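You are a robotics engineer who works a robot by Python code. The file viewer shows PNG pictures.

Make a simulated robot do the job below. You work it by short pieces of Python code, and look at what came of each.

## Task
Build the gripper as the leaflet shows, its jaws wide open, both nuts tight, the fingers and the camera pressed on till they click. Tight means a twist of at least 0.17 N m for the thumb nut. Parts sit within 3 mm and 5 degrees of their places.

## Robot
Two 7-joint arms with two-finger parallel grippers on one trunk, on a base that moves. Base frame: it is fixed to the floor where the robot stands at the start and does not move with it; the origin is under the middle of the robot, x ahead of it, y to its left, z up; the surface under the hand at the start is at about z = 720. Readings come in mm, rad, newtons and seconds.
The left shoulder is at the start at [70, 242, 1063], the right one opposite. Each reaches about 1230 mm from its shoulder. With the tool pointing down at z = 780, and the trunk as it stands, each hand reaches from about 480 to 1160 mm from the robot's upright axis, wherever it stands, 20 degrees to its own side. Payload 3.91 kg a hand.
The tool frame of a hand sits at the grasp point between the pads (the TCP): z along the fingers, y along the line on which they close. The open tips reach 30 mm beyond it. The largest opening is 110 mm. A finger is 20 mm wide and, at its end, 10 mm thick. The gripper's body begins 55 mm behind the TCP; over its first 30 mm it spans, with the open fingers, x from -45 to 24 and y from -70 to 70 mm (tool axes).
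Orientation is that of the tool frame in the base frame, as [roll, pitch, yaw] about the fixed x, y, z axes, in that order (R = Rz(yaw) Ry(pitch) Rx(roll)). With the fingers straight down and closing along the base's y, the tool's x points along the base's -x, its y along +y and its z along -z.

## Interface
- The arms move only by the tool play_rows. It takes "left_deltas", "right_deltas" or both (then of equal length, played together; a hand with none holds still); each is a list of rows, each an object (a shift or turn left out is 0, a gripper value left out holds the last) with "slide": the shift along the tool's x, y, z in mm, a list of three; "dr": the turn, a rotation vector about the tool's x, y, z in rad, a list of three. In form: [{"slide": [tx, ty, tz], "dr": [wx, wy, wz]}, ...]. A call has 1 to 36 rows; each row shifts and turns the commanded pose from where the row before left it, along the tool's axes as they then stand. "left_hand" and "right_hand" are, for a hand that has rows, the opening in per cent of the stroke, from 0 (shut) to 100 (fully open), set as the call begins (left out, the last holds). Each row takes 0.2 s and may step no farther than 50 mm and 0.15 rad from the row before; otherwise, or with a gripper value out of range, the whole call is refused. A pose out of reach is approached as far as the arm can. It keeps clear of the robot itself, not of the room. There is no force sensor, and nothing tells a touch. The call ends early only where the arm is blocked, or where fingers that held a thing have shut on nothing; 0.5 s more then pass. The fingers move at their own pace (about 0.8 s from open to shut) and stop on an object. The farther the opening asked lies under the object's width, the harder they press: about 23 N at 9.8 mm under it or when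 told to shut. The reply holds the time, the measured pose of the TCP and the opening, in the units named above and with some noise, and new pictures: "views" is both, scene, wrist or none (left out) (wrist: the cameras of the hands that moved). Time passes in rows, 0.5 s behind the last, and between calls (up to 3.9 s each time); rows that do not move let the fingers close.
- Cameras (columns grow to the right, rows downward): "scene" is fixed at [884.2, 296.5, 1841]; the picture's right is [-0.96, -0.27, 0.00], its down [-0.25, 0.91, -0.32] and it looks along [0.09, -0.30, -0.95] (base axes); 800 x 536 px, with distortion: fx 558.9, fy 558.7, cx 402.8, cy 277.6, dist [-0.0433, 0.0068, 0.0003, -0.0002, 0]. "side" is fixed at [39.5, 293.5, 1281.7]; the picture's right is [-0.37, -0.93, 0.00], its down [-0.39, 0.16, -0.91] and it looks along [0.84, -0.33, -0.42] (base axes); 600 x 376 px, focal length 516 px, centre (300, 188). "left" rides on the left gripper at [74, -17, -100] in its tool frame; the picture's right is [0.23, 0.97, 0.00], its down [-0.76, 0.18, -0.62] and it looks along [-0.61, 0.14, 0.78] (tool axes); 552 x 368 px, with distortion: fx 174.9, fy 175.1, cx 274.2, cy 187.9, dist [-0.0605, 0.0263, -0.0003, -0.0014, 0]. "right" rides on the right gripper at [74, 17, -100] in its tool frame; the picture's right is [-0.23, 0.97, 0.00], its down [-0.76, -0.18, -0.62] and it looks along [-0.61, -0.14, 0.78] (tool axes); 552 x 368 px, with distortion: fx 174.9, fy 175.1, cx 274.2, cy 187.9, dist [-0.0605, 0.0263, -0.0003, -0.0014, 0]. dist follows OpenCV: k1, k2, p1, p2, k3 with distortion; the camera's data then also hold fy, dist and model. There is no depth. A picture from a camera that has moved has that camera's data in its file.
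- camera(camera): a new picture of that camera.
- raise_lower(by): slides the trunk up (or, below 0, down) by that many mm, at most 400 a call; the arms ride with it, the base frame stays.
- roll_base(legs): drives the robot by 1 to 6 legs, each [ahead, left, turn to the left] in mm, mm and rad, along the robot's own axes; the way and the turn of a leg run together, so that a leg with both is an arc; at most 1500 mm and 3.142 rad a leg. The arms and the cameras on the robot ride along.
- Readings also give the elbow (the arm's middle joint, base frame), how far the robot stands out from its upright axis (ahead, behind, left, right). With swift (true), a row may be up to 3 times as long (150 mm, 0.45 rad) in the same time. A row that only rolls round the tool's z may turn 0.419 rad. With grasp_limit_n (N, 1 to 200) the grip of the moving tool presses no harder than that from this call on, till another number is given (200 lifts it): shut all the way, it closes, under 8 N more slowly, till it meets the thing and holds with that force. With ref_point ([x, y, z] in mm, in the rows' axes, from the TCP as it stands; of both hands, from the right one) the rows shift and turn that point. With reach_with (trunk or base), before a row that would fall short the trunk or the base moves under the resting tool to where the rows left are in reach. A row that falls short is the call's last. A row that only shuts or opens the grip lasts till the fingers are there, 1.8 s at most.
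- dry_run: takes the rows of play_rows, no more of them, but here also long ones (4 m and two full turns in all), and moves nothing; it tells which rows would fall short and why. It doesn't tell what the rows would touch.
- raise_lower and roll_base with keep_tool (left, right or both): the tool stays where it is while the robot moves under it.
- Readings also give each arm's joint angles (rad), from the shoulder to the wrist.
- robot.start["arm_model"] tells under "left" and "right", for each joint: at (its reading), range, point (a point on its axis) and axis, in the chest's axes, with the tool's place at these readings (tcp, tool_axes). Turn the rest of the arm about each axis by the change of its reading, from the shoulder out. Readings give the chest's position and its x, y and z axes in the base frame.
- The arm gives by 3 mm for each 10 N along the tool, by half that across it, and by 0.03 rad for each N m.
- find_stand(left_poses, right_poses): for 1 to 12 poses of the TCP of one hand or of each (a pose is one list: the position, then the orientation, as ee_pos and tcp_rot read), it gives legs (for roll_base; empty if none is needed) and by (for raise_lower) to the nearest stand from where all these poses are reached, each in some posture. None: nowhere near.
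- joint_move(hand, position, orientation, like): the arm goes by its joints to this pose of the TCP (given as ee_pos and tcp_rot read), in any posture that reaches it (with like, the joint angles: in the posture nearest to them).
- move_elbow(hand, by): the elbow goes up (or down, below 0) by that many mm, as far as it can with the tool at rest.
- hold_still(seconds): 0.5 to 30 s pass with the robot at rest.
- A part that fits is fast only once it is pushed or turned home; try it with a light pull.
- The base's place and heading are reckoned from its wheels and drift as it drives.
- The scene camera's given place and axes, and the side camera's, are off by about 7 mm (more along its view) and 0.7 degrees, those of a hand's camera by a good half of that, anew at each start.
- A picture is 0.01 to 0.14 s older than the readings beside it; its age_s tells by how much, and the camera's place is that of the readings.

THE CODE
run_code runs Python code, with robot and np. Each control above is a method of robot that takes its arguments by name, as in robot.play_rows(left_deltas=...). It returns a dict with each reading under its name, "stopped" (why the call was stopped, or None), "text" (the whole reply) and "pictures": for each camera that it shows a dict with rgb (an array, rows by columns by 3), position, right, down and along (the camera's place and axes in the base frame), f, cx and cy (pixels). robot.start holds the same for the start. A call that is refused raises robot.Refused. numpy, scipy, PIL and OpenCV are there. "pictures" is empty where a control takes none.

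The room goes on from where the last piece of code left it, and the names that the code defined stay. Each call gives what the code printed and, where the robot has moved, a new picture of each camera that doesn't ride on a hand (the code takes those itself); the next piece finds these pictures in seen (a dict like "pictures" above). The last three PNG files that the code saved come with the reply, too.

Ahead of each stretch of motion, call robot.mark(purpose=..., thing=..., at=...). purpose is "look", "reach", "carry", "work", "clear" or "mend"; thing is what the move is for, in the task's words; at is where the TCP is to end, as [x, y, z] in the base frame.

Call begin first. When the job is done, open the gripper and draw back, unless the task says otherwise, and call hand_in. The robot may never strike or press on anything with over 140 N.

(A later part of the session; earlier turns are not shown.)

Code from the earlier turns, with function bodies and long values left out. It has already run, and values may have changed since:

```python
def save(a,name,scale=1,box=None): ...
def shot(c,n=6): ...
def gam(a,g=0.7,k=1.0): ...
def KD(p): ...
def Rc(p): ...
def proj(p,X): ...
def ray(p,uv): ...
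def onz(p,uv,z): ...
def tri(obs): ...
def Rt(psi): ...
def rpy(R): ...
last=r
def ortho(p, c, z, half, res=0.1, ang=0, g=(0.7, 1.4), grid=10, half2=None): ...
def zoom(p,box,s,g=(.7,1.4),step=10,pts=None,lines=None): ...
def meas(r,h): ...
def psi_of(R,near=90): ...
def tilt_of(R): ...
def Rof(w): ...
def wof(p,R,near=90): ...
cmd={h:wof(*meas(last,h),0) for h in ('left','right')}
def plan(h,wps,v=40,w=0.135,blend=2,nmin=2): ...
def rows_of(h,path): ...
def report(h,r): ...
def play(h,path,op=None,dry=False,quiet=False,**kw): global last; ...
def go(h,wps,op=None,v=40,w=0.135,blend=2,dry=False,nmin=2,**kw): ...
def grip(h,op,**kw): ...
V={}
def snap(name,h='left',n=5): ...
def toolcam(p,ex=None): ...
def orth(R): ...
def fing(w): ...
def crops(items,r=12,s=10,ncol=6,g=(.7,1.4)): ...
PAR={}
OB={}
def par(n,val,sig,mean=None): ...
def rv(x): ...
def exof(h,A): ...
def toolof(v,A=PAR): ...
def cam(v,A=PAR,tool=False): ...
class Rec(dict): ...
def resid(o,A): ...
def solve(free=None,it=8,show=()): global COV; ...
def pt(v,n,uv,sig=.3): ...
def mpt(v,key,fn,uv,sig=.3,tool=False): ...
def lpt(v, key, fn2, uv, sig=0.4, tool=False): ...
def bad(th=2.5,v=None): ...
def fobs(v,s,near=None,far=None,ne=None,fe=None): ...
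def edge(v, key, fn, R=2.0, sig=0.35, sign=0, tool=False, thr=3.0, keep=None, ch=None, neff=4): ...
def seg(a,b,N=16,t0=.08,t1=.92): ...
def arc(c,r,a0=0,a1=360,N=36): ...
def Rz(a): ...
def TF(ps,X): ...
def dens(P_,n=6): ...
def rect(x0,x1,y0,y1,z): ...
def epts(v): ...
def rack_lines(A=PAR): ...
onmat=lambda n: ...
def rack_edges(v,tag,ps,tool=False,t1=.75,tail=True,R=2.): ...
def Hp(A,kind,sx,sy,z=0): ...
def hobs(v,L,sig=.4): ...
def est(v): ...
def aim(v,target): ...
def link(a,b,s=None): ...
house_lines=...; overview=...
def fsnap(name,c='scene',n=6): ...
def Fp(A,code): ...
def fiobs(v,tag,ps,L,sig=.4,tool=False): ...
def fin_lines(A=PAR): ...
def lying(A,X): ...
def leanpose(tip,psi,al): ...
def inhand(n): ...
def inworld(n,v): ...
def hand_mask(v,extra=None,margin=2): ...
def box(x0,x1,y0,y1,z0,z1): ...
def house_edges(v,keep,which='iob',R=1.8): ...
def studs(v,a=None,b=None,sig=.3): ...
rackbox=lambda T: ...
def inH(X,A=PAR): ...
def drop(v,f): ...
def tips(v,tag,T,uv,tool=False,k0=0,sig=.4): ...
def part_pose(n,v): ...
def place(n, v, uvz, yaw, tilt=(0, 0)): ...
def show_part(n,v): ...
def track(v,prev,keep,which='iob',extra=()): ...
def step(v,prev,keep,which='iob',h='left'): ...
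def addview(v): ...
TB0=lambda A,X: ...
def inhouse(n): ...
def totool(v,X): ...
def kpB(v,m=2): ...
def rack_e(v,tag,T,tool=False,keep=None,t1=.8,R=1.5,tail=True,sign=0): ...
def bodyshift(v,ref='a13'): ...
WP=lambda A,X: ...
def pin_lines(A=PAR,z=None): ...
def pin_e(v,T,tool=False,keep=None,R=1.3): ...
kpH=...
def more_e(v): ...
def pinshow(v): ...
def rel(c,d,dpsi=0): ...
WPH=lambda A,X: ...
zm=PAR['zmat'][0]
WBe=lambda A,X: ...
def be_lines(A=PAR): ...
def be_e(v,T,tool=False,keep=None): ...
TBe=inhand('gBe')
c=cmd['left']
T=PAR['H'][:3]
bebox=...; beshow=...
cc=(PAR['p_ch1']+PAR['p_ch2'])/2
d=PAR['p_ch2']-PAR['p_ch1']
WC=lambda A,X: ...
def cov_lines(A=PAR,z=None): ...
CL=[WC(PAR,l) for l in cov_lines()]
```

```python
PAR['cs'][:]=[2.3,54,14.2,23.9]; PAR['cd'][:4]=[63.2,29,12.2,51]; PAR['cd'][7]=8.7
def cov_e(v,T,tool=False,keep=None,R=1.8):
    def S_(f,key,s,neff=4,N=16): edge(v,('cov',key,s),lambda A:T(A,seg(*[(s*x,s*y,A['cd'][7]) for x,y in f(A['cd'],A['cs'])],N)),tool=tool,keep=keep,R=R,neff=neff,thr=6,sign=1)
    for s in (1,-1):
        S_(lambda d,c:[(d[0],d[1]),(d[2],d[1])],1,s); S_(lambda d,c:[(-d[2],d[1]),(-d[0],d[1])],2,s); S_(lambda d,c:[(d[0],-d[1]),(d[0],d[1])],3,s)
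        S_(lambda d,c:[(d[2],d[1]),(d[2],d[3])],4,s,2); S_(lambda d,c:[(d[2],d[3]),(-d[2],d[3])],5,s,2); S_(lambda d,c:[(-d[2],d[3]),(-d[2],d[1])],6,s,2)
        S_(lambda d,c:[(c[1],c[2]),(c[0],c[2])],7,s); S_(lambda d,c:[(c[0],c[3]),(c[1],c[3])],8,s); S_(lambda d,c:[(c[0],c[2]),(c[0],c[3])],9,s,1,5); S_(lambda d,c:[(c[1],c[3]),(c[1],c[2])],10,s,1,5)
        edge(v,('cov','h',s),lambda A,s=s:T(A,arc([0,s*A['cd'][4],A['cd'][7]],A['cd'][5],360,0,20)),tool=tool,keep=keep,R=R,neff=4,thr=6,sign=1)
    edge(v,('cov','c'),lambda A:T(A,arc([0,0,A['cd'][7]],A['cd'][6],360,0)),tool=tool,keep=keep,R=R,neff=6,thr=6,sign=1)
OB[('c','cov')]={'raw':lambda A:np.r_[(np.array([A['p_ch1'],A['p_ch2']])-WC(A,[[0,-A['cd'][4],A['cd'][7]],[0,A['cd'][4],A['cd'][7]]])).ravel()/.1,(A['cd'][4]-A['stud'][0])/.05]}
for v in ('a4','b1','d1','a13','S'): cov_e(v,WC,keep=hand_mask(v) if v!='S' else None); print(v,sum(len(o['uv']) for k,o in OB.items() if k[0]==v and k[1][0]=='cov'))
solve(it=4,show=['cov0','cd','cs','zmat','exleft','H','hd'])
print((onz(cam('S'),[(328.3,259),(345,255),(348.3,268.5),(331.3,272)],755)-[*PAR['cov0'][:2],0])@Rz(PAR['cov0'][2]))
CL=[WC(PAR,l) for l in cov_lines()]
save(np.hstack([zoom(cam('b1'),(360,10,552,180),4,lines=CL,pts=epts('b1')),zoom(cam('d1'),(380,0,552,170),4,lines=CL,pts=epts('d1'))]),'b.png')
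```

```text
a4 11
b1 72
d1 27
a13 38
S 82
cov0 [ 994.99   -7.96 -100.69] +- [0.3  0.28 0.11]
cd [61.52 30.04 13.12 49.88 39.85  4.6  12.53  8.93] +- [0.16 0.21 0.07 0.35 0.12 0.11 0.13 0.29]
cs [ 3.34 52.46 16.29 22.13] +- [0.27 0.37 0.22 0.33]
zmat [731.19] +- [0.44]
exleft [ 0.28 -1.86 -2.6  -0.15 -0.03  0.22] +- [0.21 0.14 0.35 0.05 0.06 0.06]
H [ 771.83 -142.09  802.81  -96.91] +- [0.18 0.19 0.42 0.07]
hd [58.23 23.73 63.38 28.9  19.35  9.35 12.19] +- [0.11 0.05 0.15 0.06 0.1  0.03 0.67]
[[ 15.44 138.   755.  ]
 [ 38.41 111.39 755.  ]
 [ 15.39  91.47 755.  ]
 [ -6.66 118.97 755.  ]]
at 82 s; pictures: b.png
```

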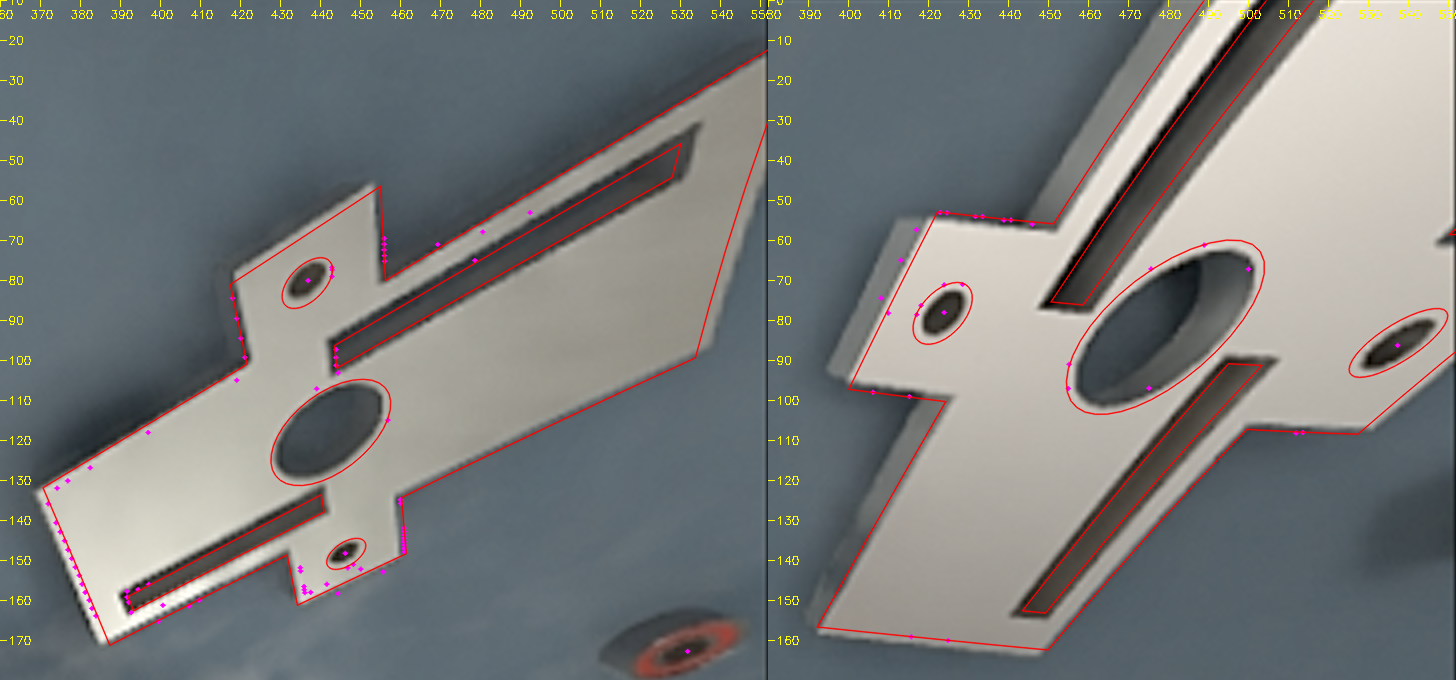

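```python
def cov_e(v,T,tool=False,keep=None,R=1.8):
    def S_(f,key,s,neff=4,N=16): edge(v,('cov',key,s),lambda A:T(A,seg(*[(s*x,s*y,A['cd'][7]) for x,y in f(A['cd'],A['cs'])],N)),tool=tool,keep=keep,R=R,neff=neff,thr=6,sign=-1)
    for s in (1,-1):
        S_(lambda d,c:[(d[0],d[1]),(d[2],d[1])],1,s); S_(lambda d,c:[(-d[2],d[1]),(-d[0],d[1])],2,s); S_(lambda d,c:[(d[0],-d[1]),(d[0],d[1])],3,s)
        S_(lambda d,c:[(d[2],d[1]),(d[2],d[3])],4,s,2); S_(lambda d,c:[(d[2],d[3]),(-d[2],d[3])],5,s,2); S_(lambda d,c:[(-d[2],d[3]),(-d[2],d[1])],6,s,2)
        S_(lambda d,c:[(c[1],c[2]),(c[0],c[2])],7,s); S_(lambda d,c:[(c[0],c[3]),(c[1],c[3])],8,s); S_(lambda d,c:[(c[0],c[2]),(c[0],c[3])],9,s,1,5); S_(lambda d,c:[(c[1],c[3]),(c[1],c[2])],10,s,1,5)
        edge(v,('cov','h',s),lambda A,s=s:T(A,arc([0,s*A['cd'][4],A['cd'][7]],A['cd'][5],360,0,20)),tool=tool,keep=keep,R=R,neff=4,thr=6,sign=-1)
    edge(v,('cov','c'),lambda A:T(A,arc([0,0,A['cd'][7]],A['cd'][6],360,0)),tool=tool,keep=keep,R=R,neff=6,thr=6,sign=-1)
PAR['cs'][:]=[2.3,54,14.2,23.9]; PAR['cd'][:]=[63.2,29,12.2,51,39.85,3.4,11.4,8.7]
for v in ('a4','b1','d1','a13','S'): cov_e(v,WC,keep=hand_mask(v) if v!='S' else None)
solve(it=4,show=['cov0','cd','cs','zmat','exleft','H','hd','bd'])
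c=cmd['left']; r_=PAR['cov0']; zm=PAR['zmat'][0]; ps=r_[2]+360
robot.mark(purpose="reach",thing="cover",at=[r_[0],r_[1],zm+32])
go('left',[[c[0],c[1],866,c[3]]],v=17,blend=1,quiet=True)
go('left',[[c[0]+60,c[1]+35,880,c[3]+2],[r_[0]-15,r_[1]-8,835,ps],aim('d1',[r_[0],r_[1],zm+47,ps])],op=110,v=[35,40,20]); snap('e1'); addview('e1')
for R_ in (3,1.5): cov_e('e1',WC,keep=hand_mask('e1'),R=R_); solve(free=['v_e1'])
print(est('e1'),PAR['v_e1']); overview('e1',lines=[WC(PAR,l) for l in cov_lines()])
```

```text
cov0 [ 995.33   -8.26 -100.99] +- [0.28 0.27 0.08]
cd [63.5  29.06 12.09 51.08 39.91  3.31 11.36  8.6 ] +- [0.1  0.07 0.06 0.12 0.09 0.06 0.07 0.27]
cs [ 2.11 54.29 14.24 23.97] +- [0.11 0.15 0.08 0.08]
zmat [731.24] +- [0.44]
exleft [ 0.33 -1.84 -2.62 -0.14 -0.04  0.23] +- [0.19 0.13 0.35 0.04 0.05 0.06]
H [ 771.87 -142.07  802.76  -96.91] +- [0.18 0.19 0.42 0.06]
hd [58.26 23.74 63.4  28.91 19.36  9.35 12.19] +- [0.11 0.05 0.15 0.06 0.1  0.03 0.67]
bd [ 7.6  11.    4.17] +- [0.31 0.3  0.08]
t 86.1 left meas [994.2   -6.4  778.6  258.67  -0.09   0.11] err [-0.37  2.05  0.09 -0.21  0.15 -0.15] w 110.0 stop None
   q [1.541, 0.712, -1.93, 1.639, -1.628, 1.189, 2.311] elbow [678.4, 343.9, 1159.8] chest [193.7, -226.4, 1186.8]
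[994.48  -7.29 778.55 258.67  -0.03   0.1 ] [ 0.05 -0.15 -0.27 -0.01 -0.    0.01]
at 86 s; pictures: scene, side, a.png
```

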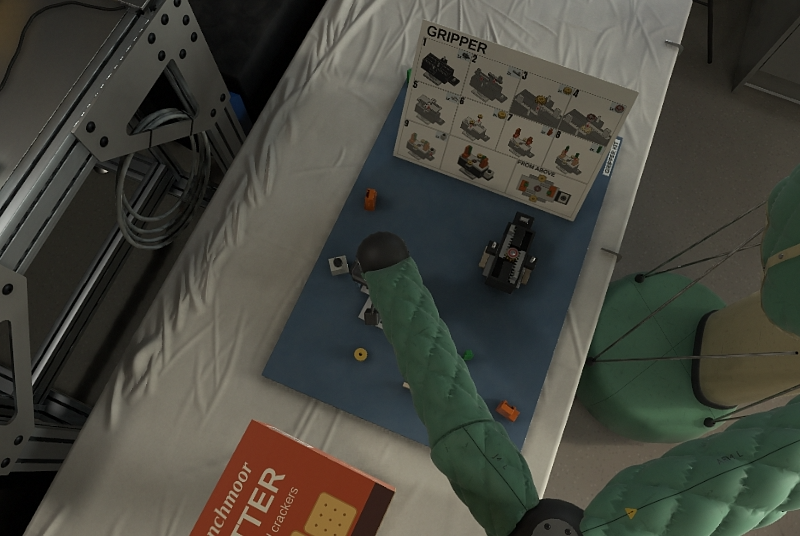

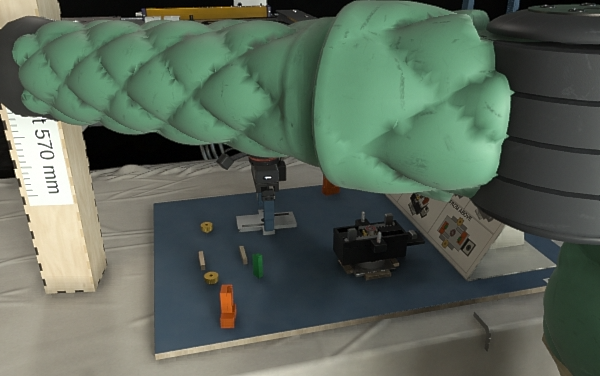

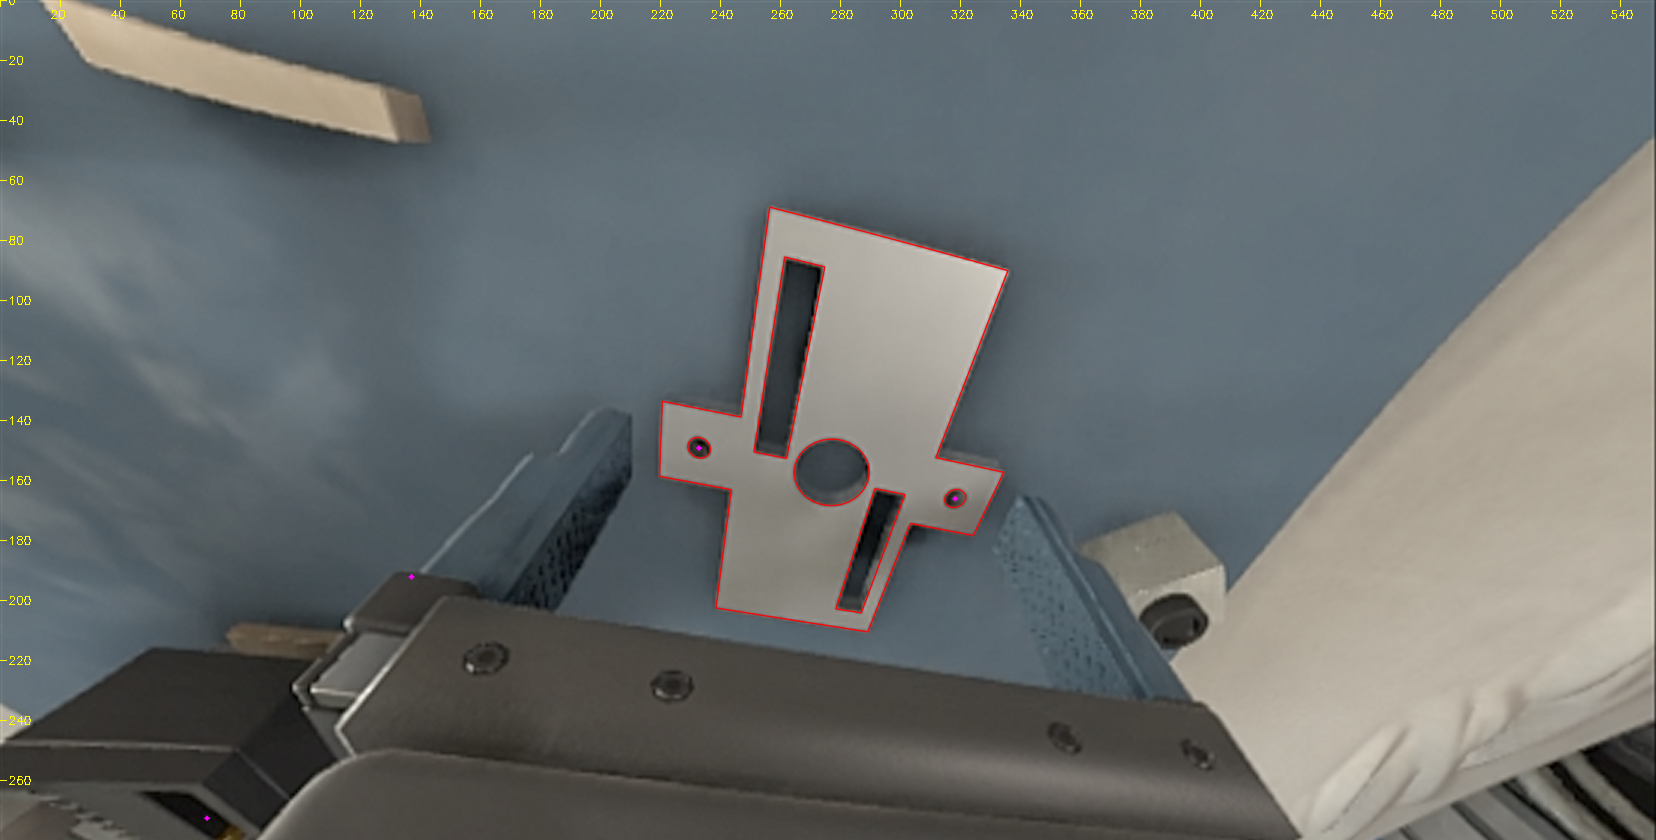

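```python
go('left',[aim('e1',[r_[0],r_[1],zm+31.7,ps])],v=7)
snap('e2'); addview('e2'); link('e1','e2')
for R_ in (3,1.5): cov_e('e2',WC,keep=hand_mask('e2'),R=R_); solve(free=['v_e2'])
print(est('e2'))
grip('left',0); snap('e3'); addview('e3'); link('e2','e3',.2)
par('gC',[0,0,-31.7,0,0,0],np.array([3,.15,2,.5,.4,.4])); TC=inhand('gC')
OB[('c','gCmat')]={'raw':lambda A:(inworld('gC','e3')(A,[[-60,20,0],[60,20,0],[0,-50,0]])[:,2]-A['zmat'][0])/.3}
for R_ in (2.5,1.5): cov_e('e3',TC,True,hand_mask('e3'),R_); solve(free=['gC','v_e3'])
print(PAR['gC']); c=cmd['left']; T=PAR['H'][:3]; ps=PAR['H'][3]+360
if 97<last['left_gripper_width']<104:
    robot.mark(purpose="carry",thing="cover",at=(T+[0,0,32]).tolist())
    wp=[[c[0]-5,c[1]-3,815,c[3]],[c[0]-95,c[1]-55,880,c[3]+2],[T[0],T[1],880,ps],aim('d4',[T[0],T[1],T[2]+31.7+26,ps])]
    go('left',wp,v=[20,28,25,9]); snap('e4'); addview('e4')
    par('gC2',PAR['gC'],np.array([1,.15,1,.2,.2,1.5])); TC2=inhand('gC2')
    for R_ in (2.5,1.5): cov_e('e4',TC2,True,hand_mask('e4'),R_); solve(free=['gC2'])
    print(PAR['gC2']); show_part('gC2','e4')
    overview('e4'); save(zoom(cam('e4'),(195,50,365,220),8,lines=house_lines(),g=(.55,1.6)),'b.png')
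    save(zoom(cam('c4'),(195,50,365,220),8,g=(.55,1.6)),'c.png')
```

```text
t 87.5 left meas [995.8   -8.3  763.2  259.07  -0.06   0.28] err [ 0.37  1.11  0.31 -0.15  0.15  0.12] w 110.0 stop None
   q [1.522, 0.7, -1.932, 1.62, -1.637, 1.175, 2.316] elbow [681.7, 340.4, 1155.2] chest [193.7, -226.5, 1186.8]
[996.14  -8.73 762.79 259.18  -0.05   0.22]
t 88.4 left meas [995.3   -8.   763.1  259.07  -0.08   0.17] err [-0.13  1.41  0.21 -0.15  0.13  0.  ] w 101.8 stop None
   q [1.522, 0.702, -1.932, 1.621, -1.639, 1.173, 2.318] elbow [683.3, 339.4, 1153.6] chest [193.7, -226.5, 1186.8]
[ -0.28  -0.09 -31.53  -0.14   0.04   0.17]
t 92.4 left meas [ 771.2  -142.1   859.2   263.19    0.17   -0.05] err [-0.64  0.21 -2.25 -0.16 -0.03  0.11] w 101.8 stop None
   q [1.62, 0.682, -1.92, 2.173, -1.735, 1.29, 2.955] elbow [691.5, 333.5, 1203.4] chest [192.5, -228.0, 1191.8]
[ -0.46  -0.12 -31.27  -0.18  -0.03   0.2 ]
gC2 e4 uvz [-0.17 -0.8  26.9 ] yaw -0.06 z axis (deg) [ 0.41 -0.  ]
at 92 s; pictures: scene, side, a.png, b.png, c.png
```

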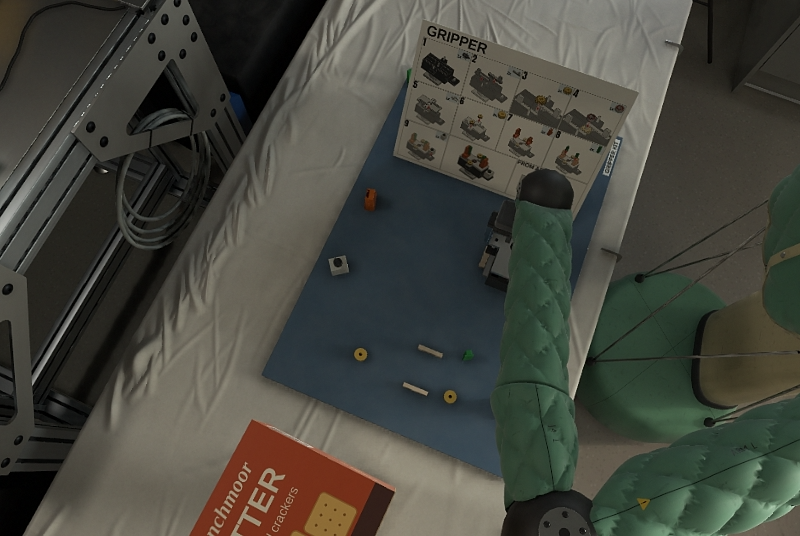

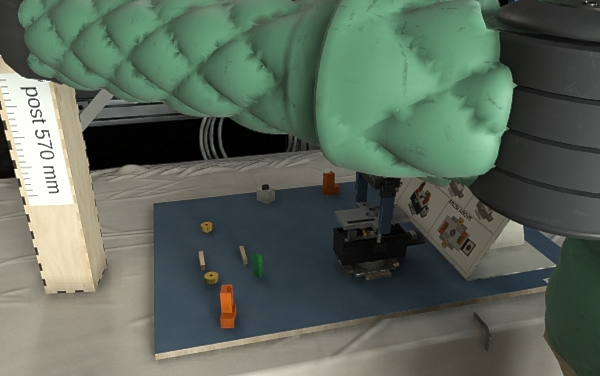

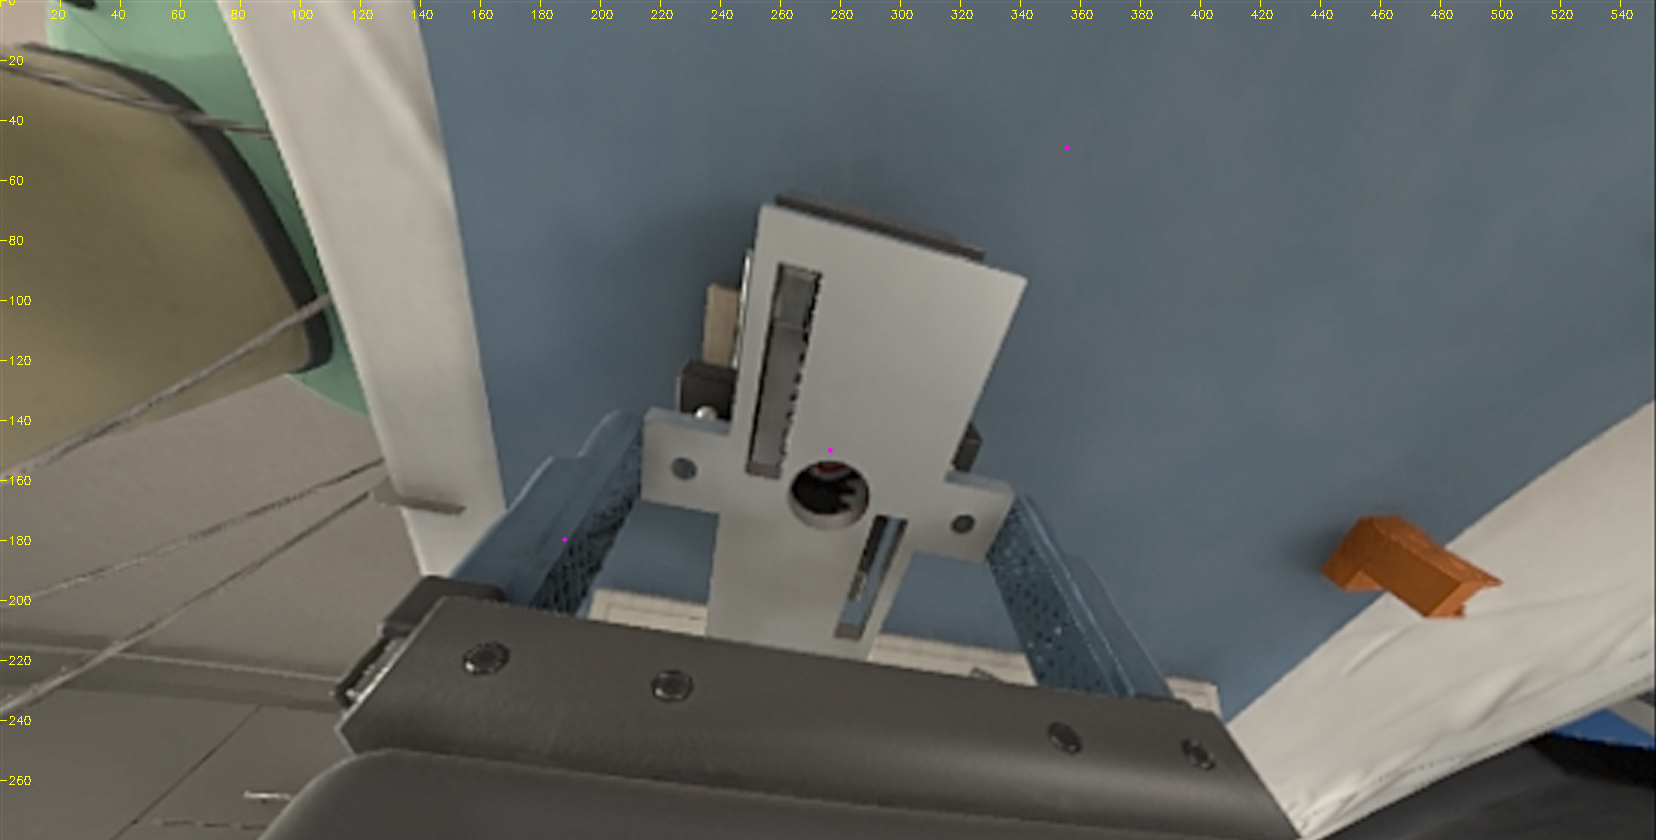

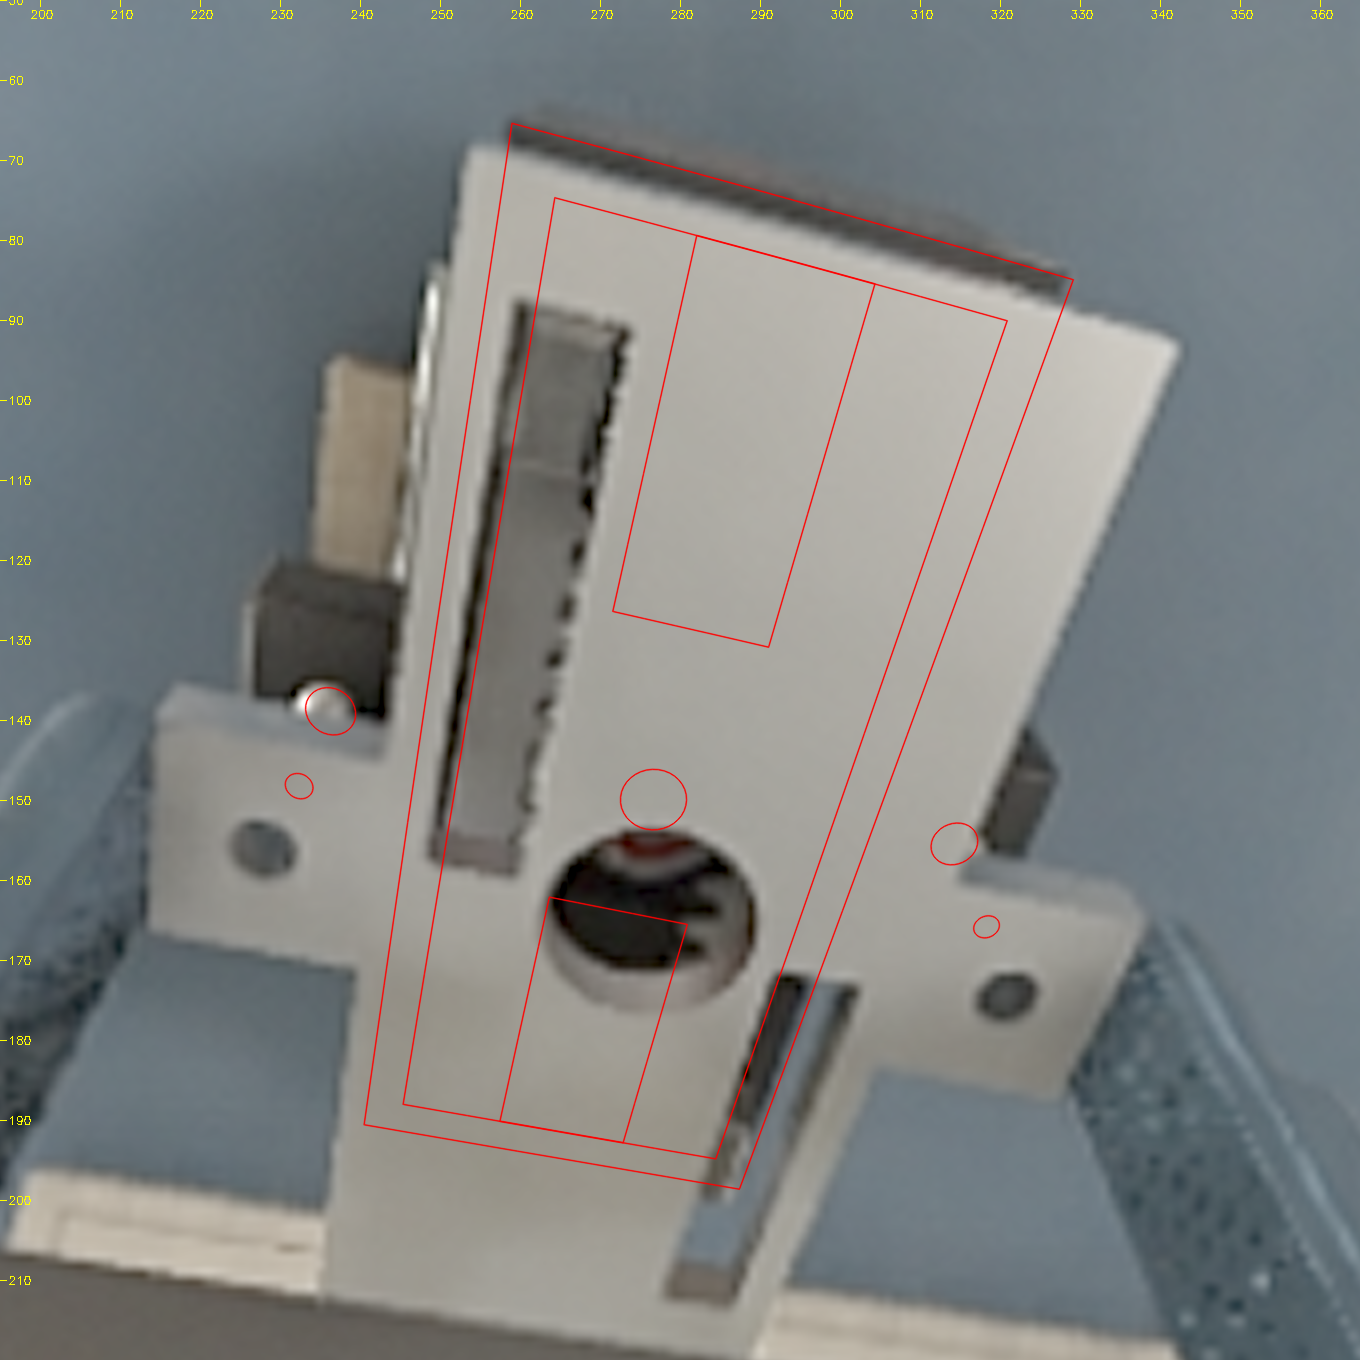

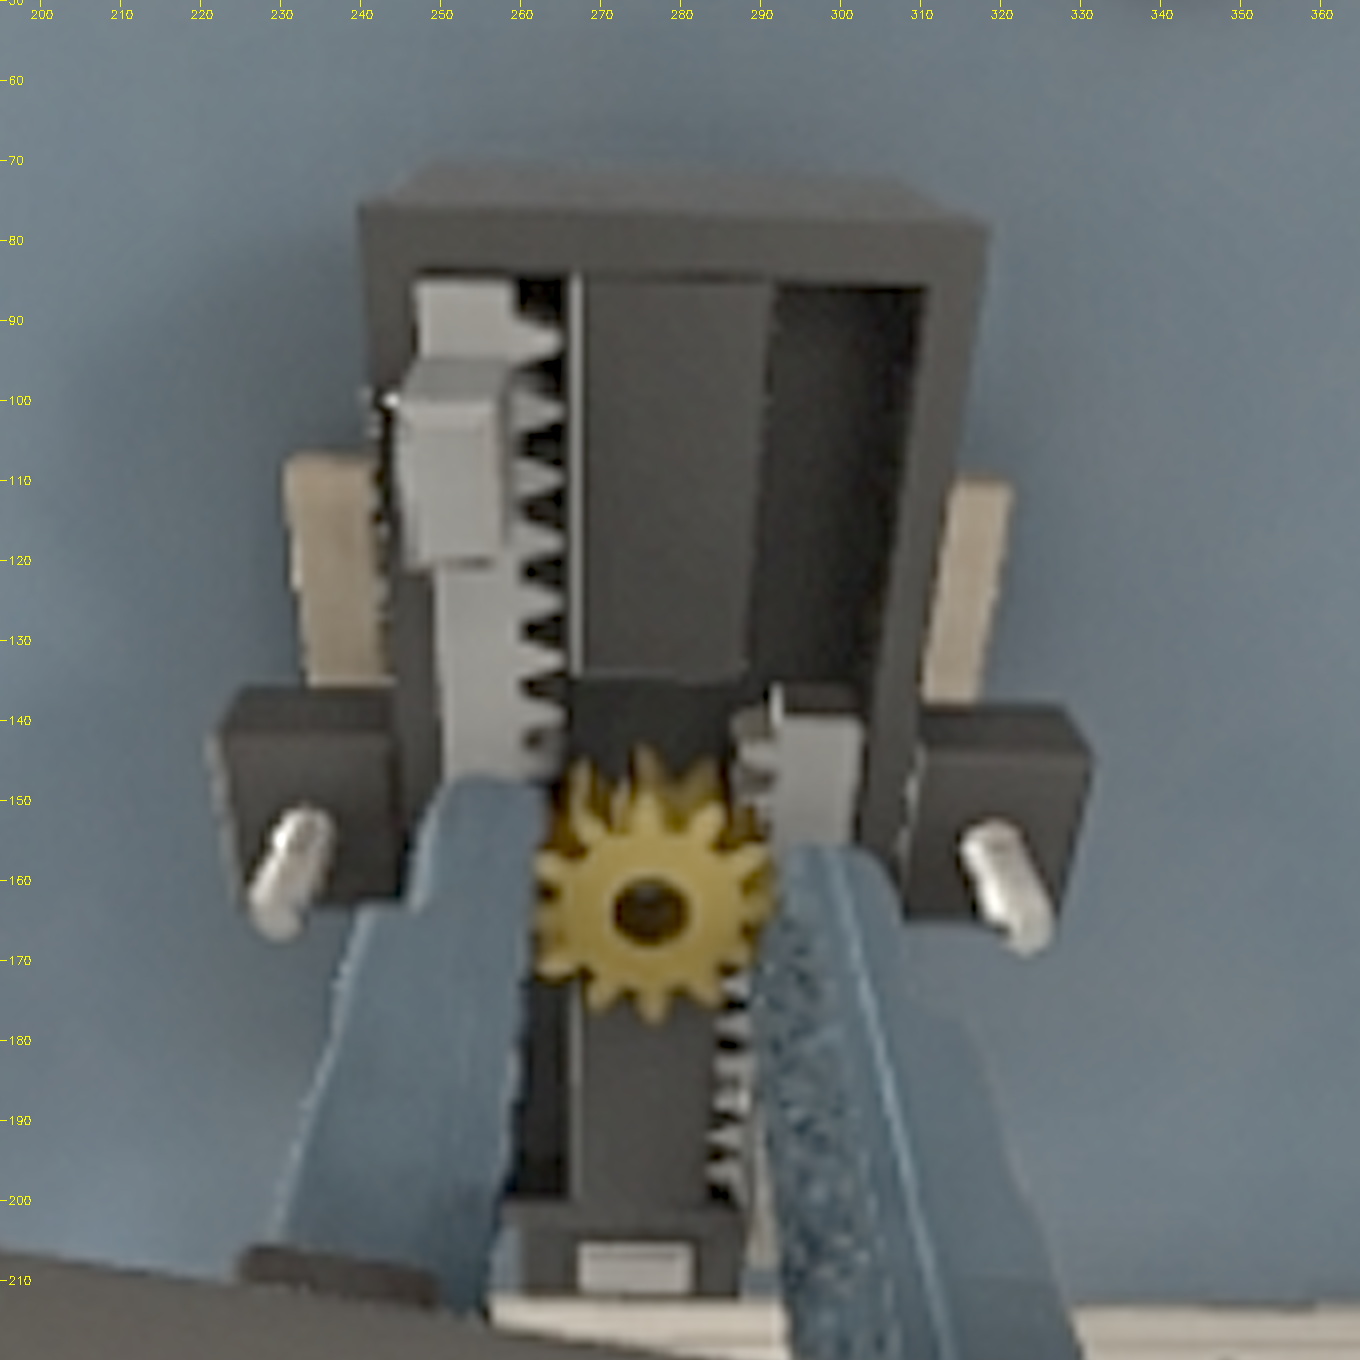

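```python
par('ear',[12.1,51.1],1); par('wb',[-25,-51.5,-63],np.array([3,3,1.5]))
def earobs(v,l,r):
    for s,uv in ((-1,l),(1,r)):
        if uv: mpt(v,('ear',s),lambda A,s=s:TF(A['H'],[-A['ear'][0],s*A['ear'][1],0]),uv,.35)
def wood(v,R=2.5):
    edge(v,'wby',lambda A:TF(A['H'],seg((-22,A['wb'][1],A['wb'][2]),(0,A['wb'][1],A['wb'][2]))),R=R,ch=[1,0,-1])
    edge(v,'wbx',lambda A:TF(A['H'],seg((A['wb'][0],-50,-71.5),(A['wb'][0],-44,-71.5))),R=R,ch=[1,0,-1],neff=2)
earobs('c4',(220.4,141.6),(331.9,143.8)); hobs('c4',[('o',-1,-1,0,(239.8,75.3)),('o',-1,1,0,(318.8,78.3))])
for _ in range(2):
    for v in ('c4','d3','b4'): wood(v)
    solve(free=['ear','wb'])
earobs('e4',(225.3,124.5),(327.5,147.1)); hobs('e4',[('o',-1,-1,0,(258.7,65)),('o',-1,1,0,(328.5,84.6))]); wood('e4')
solve(free=['v_e4'],show=['ear','wb','v_e4']); bad(1,'e4'); show_part('gC2','e4')
go('left',[place('gC2','e4',[0,0,24],0),place('gC2','e4',[0,0,16.5],0)],v=[2,2.5])
def covstep(v,prev):
    snap(v); addview(v); PAR['v_'+v][:3]=toolof(prev)[0]+V[v]['cmd'][:3]-V[prev]['cmd'][:3]-V[v]['t0']; print('pred-read',PAR['v_'+v][:3])
    wood(v); show_part('gC2',v)
    EL=[TF(PAR['H'],rect(-PAR['ear'][0],PAR['ear'][0],s*29,s*PAR['ear'][1],0)) for s in (1,-1)]
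    save(zoom(cam(v),(195,50,365,220),8,lines=house_lines()[1:2]+house_lines()[4:]+EL+[(inworld('gC2',v)(PAR,l),(0,255,0)) for l in cov_lines()[:1]],pts=epts(v),g=(.55,1.6)),'b.png')
    print([(k,resid(o,PAR).mean()*o['sig']) for k,o in OB.items() if k[0]==v])
covstep('e5','e4')
```

```text
ear [12.23 50.22] +- None
wb [-24.13 -52.61 -62.91] +- None
v_e4 [ 0.55 -0.03 -0.3   0.   -0.    0.01] +- [0.18 0.18 0.46 0.08 0.08 0.07]
('e4', ('cov', 1, 1)) mean -0.03 sd 0.36
('e4', ('cov', 3, -1)) mean -0.31 sd 0.31
gC2 e4 uvz [-0.21 -0.25 26.6 ] yaw -0.05 z axis (deg) [ 0.41 -0.  ]
t 94.0 left meas [ 771.3  -142.6   850.8   263.19   -0.25   -0.18] err [-0.8  -0.28 -0.56 -0.21 -0.03 -0.07] w 101.8 stop None
   q [1.604, 0.684, -1.923, 2.166, -1.754, 1.278, 2.953] elbow [687.7, 330.9, 1194.7] chest [192.5, -227.9, 1191.8]
pred-read [ 0.53  0.21 -0.61]
gC2 e5 uvz [ 0.02  0.1  16.5 ] yaw -0.11 z axis (deg) [-0.04 -0.18]
[(('e5', 'wby'), np.float64(-0.087499999999844)), (('e5', 'wbx'), np.float64(-0.4624999999969038))]
at 94 s; pictures: scene, side, b.png
```

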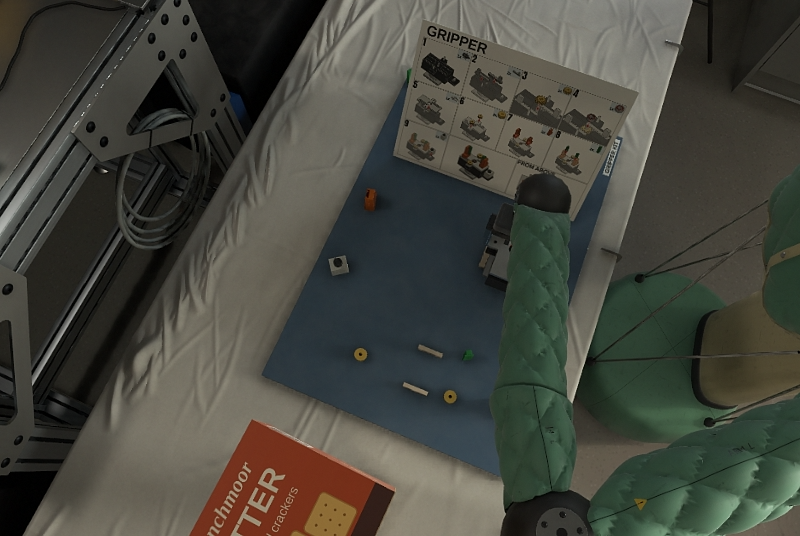

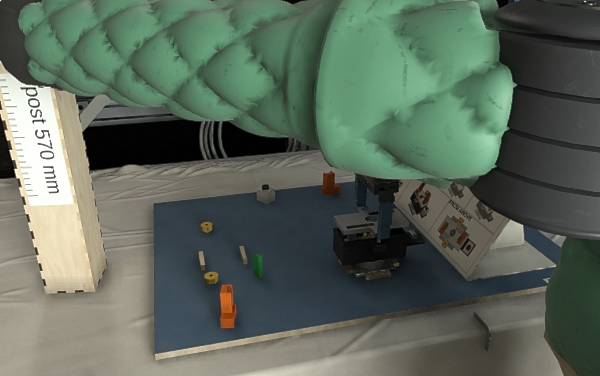

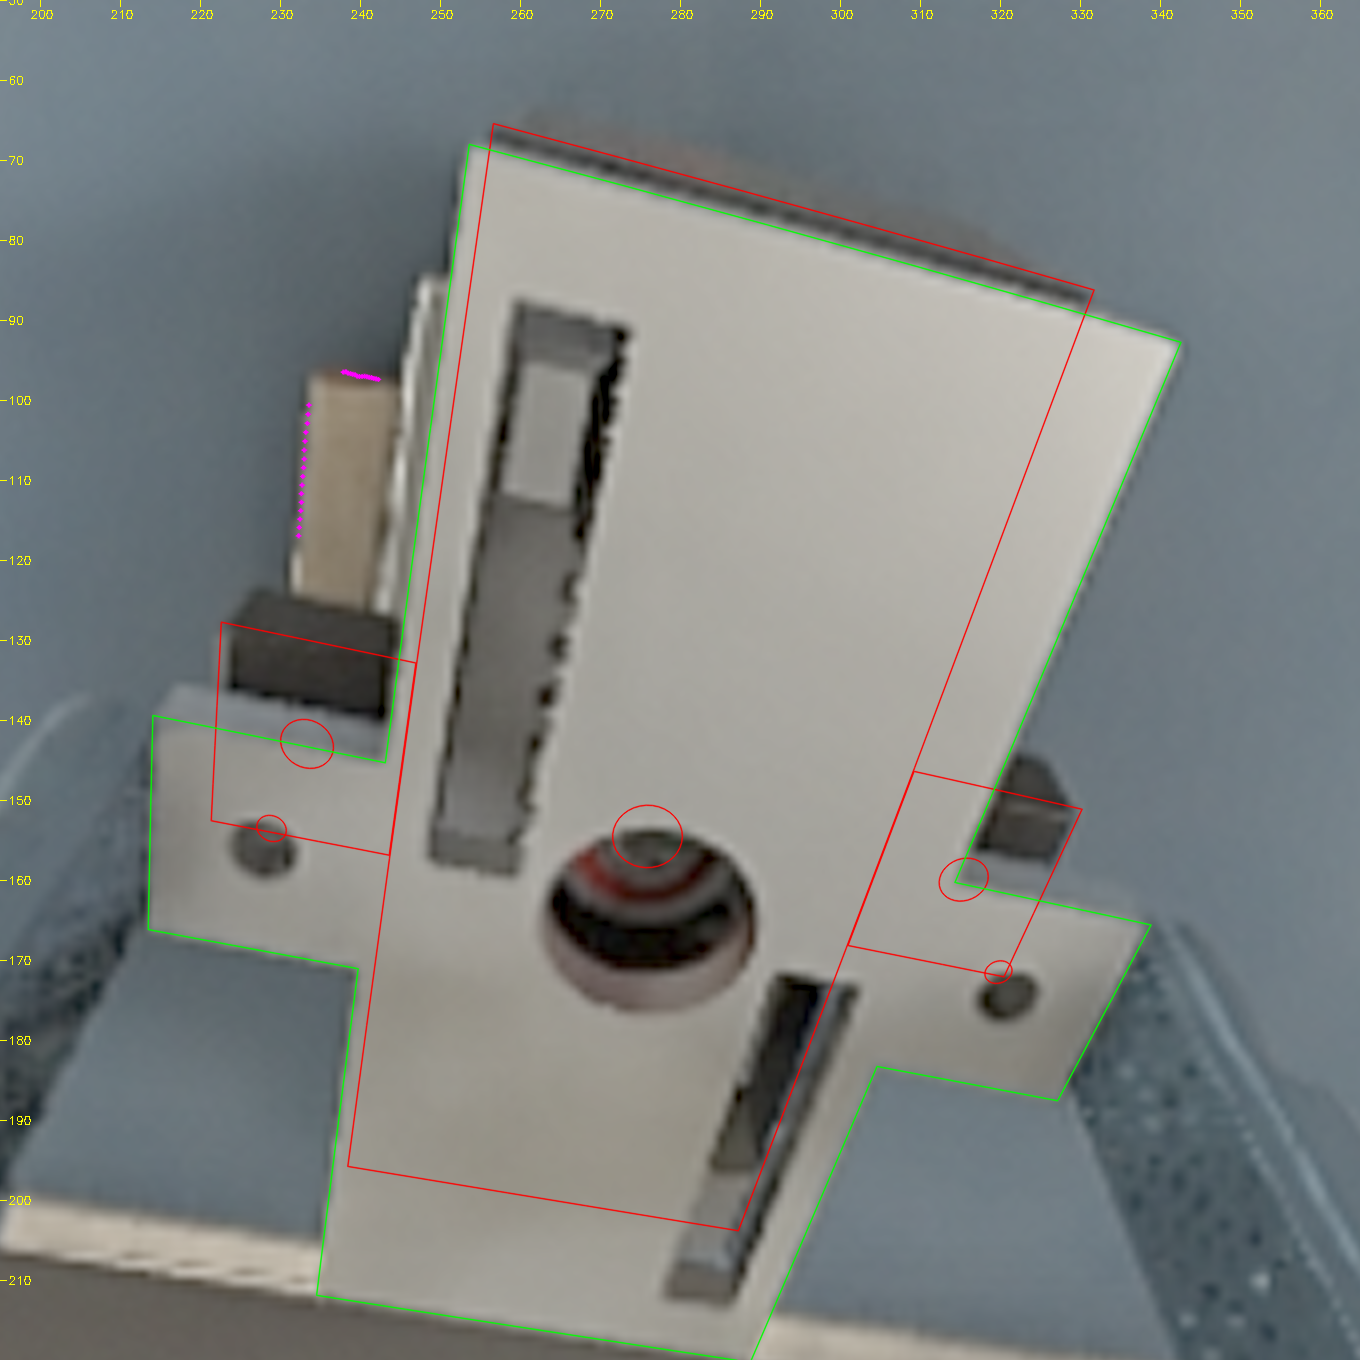

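```python
go('left',[rel(cmd['left'],[0,0,-7.5])],v=2.5)
covstep('e6','e5')
```

```text
t 95.4 left meas [ 773.1  -142.5   842.1   263.19   -0.25   -0.18] err [ 1.   -0.18 -1.76 -0.21 -0.03 -0.07] w 101.8 stop None
   q [1.593, 0.682, -1.927, 2.161, -1.765, 1.272, 2.953] elbow [689.1, 328.9, 1190.5] chest [192.5, -227.9, 1191.8]
pred-read [-0.89  0.32 -0.01]
gC2 e6 uvz [0.02 0.11 9.  ] yaw -0.11 z axis (deg) [-0.04 -0.2 ]
[(('e6', 'wby'), np.float64(-0.29999999999946825)), (('e6', 'wbx'), np.float64(-0.9812499999936245))]
at 95 s; pictures: scene, side, b.png
```

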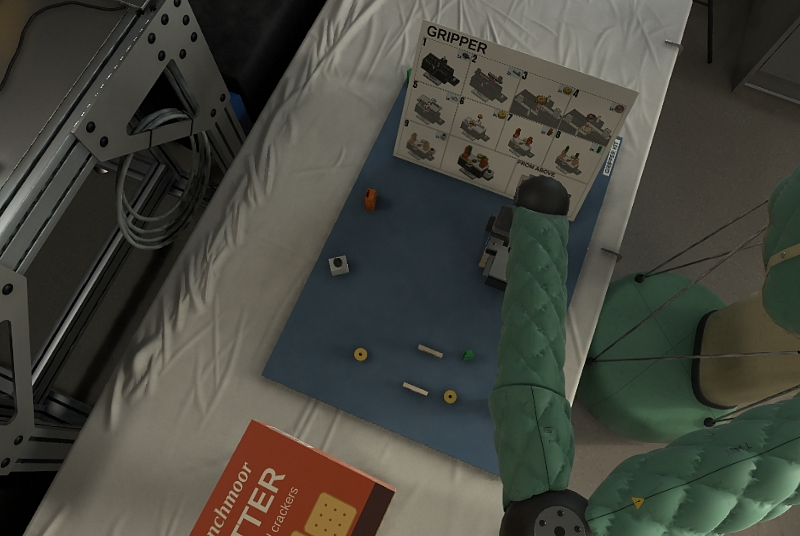

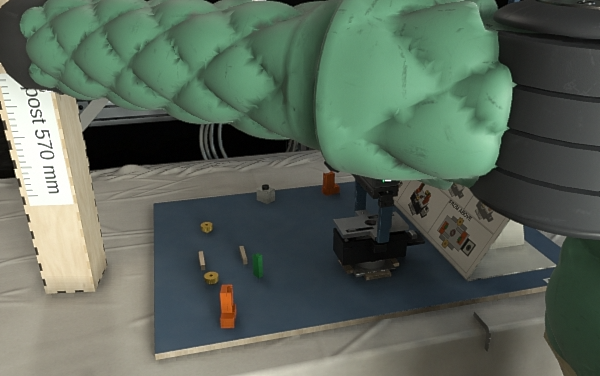

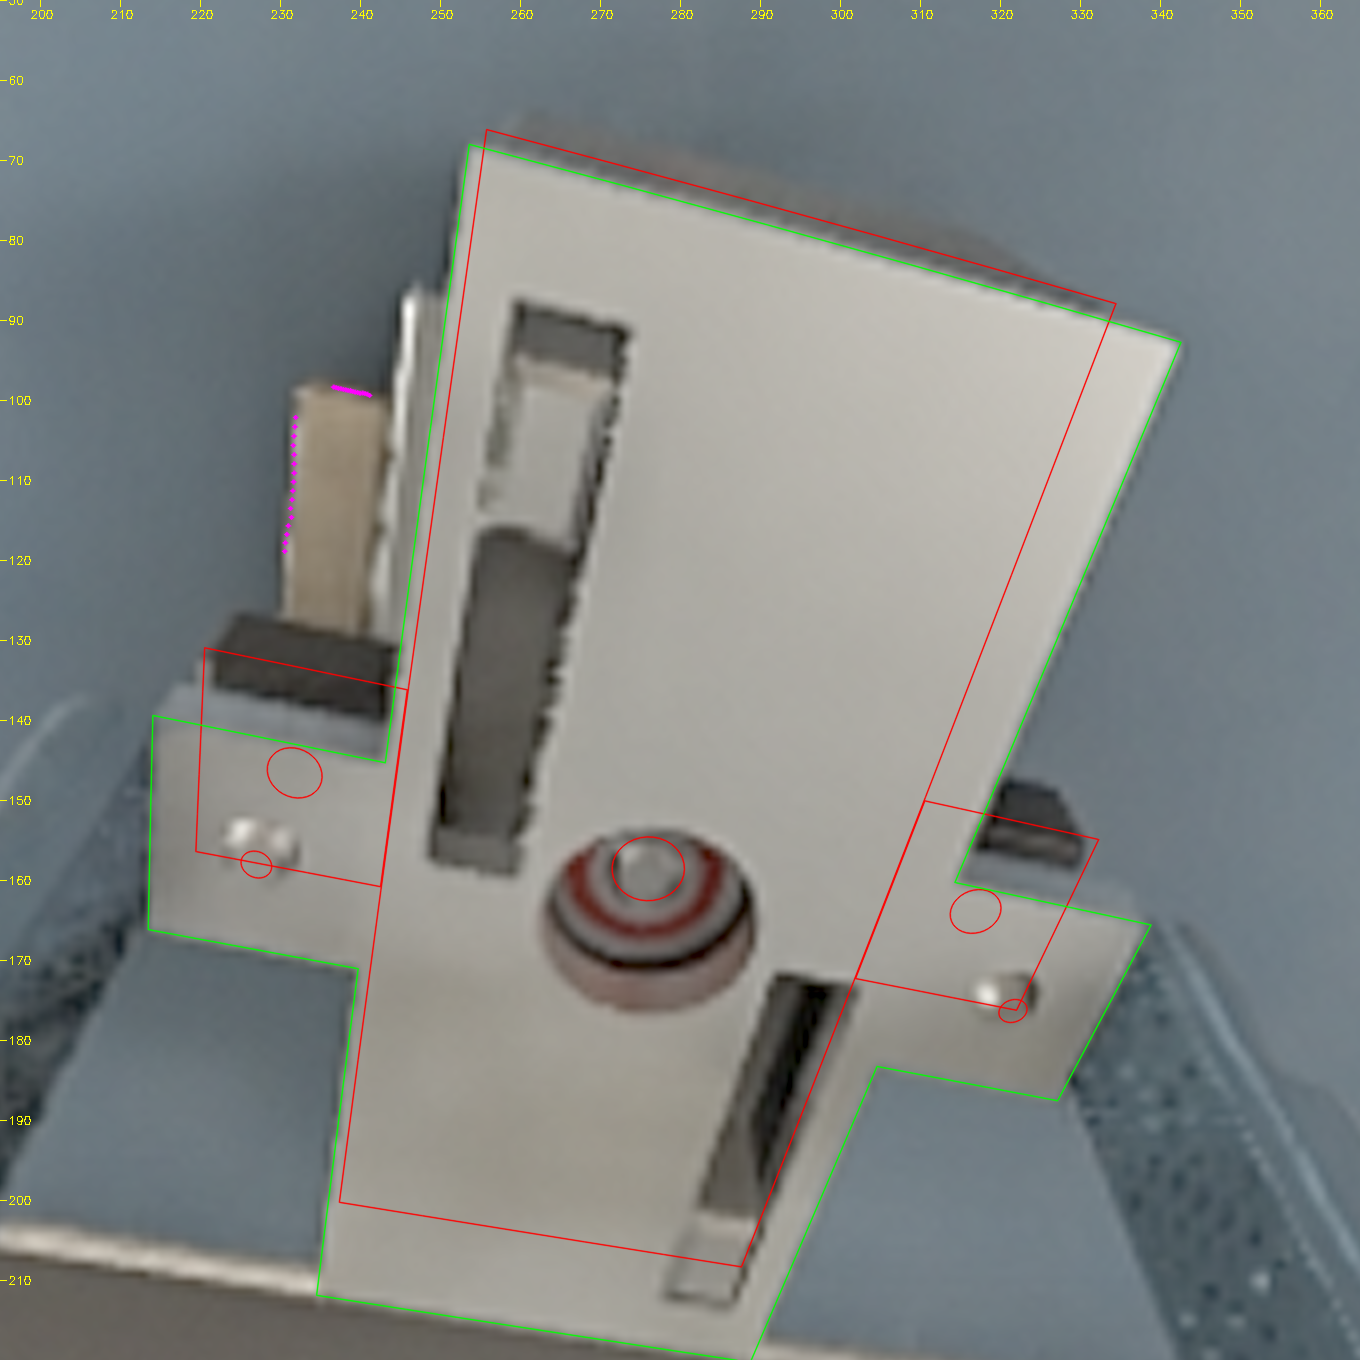

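```python
go('left',[rel(cmd['left'],[0,0,-9.8])],v=2.5)
covstep('e7','e6')
```

```text
t 96.7 left meas [ 773.1  -141.2   832.9   263.19   -0.25   -0.18] err [ 1.    1.12 -1.16 -0.21 -0.03 -0.07] w 101.8 stop None
   q [1.58, 0.681, -1.932, 2.154, -1.778, 1.267, 2.953] elbow [690.2, 333.3, 1184.9] chest [192.4, -227.9, 1191.8]
pred-read [-0.83 -0.68 -0.43]
gC2 e7 uvz [-0.    0.08 -0.8 ] yaw -0.07 z axis (deg) [ 0.01 -0.15]
[(('e7', 'wby'), np.float64(-0.3874999999993296)), (('e7', 'wbx'), np.float64(-1.0437499999934898))]
at 97 s; pictures: scene, side, b.png
```

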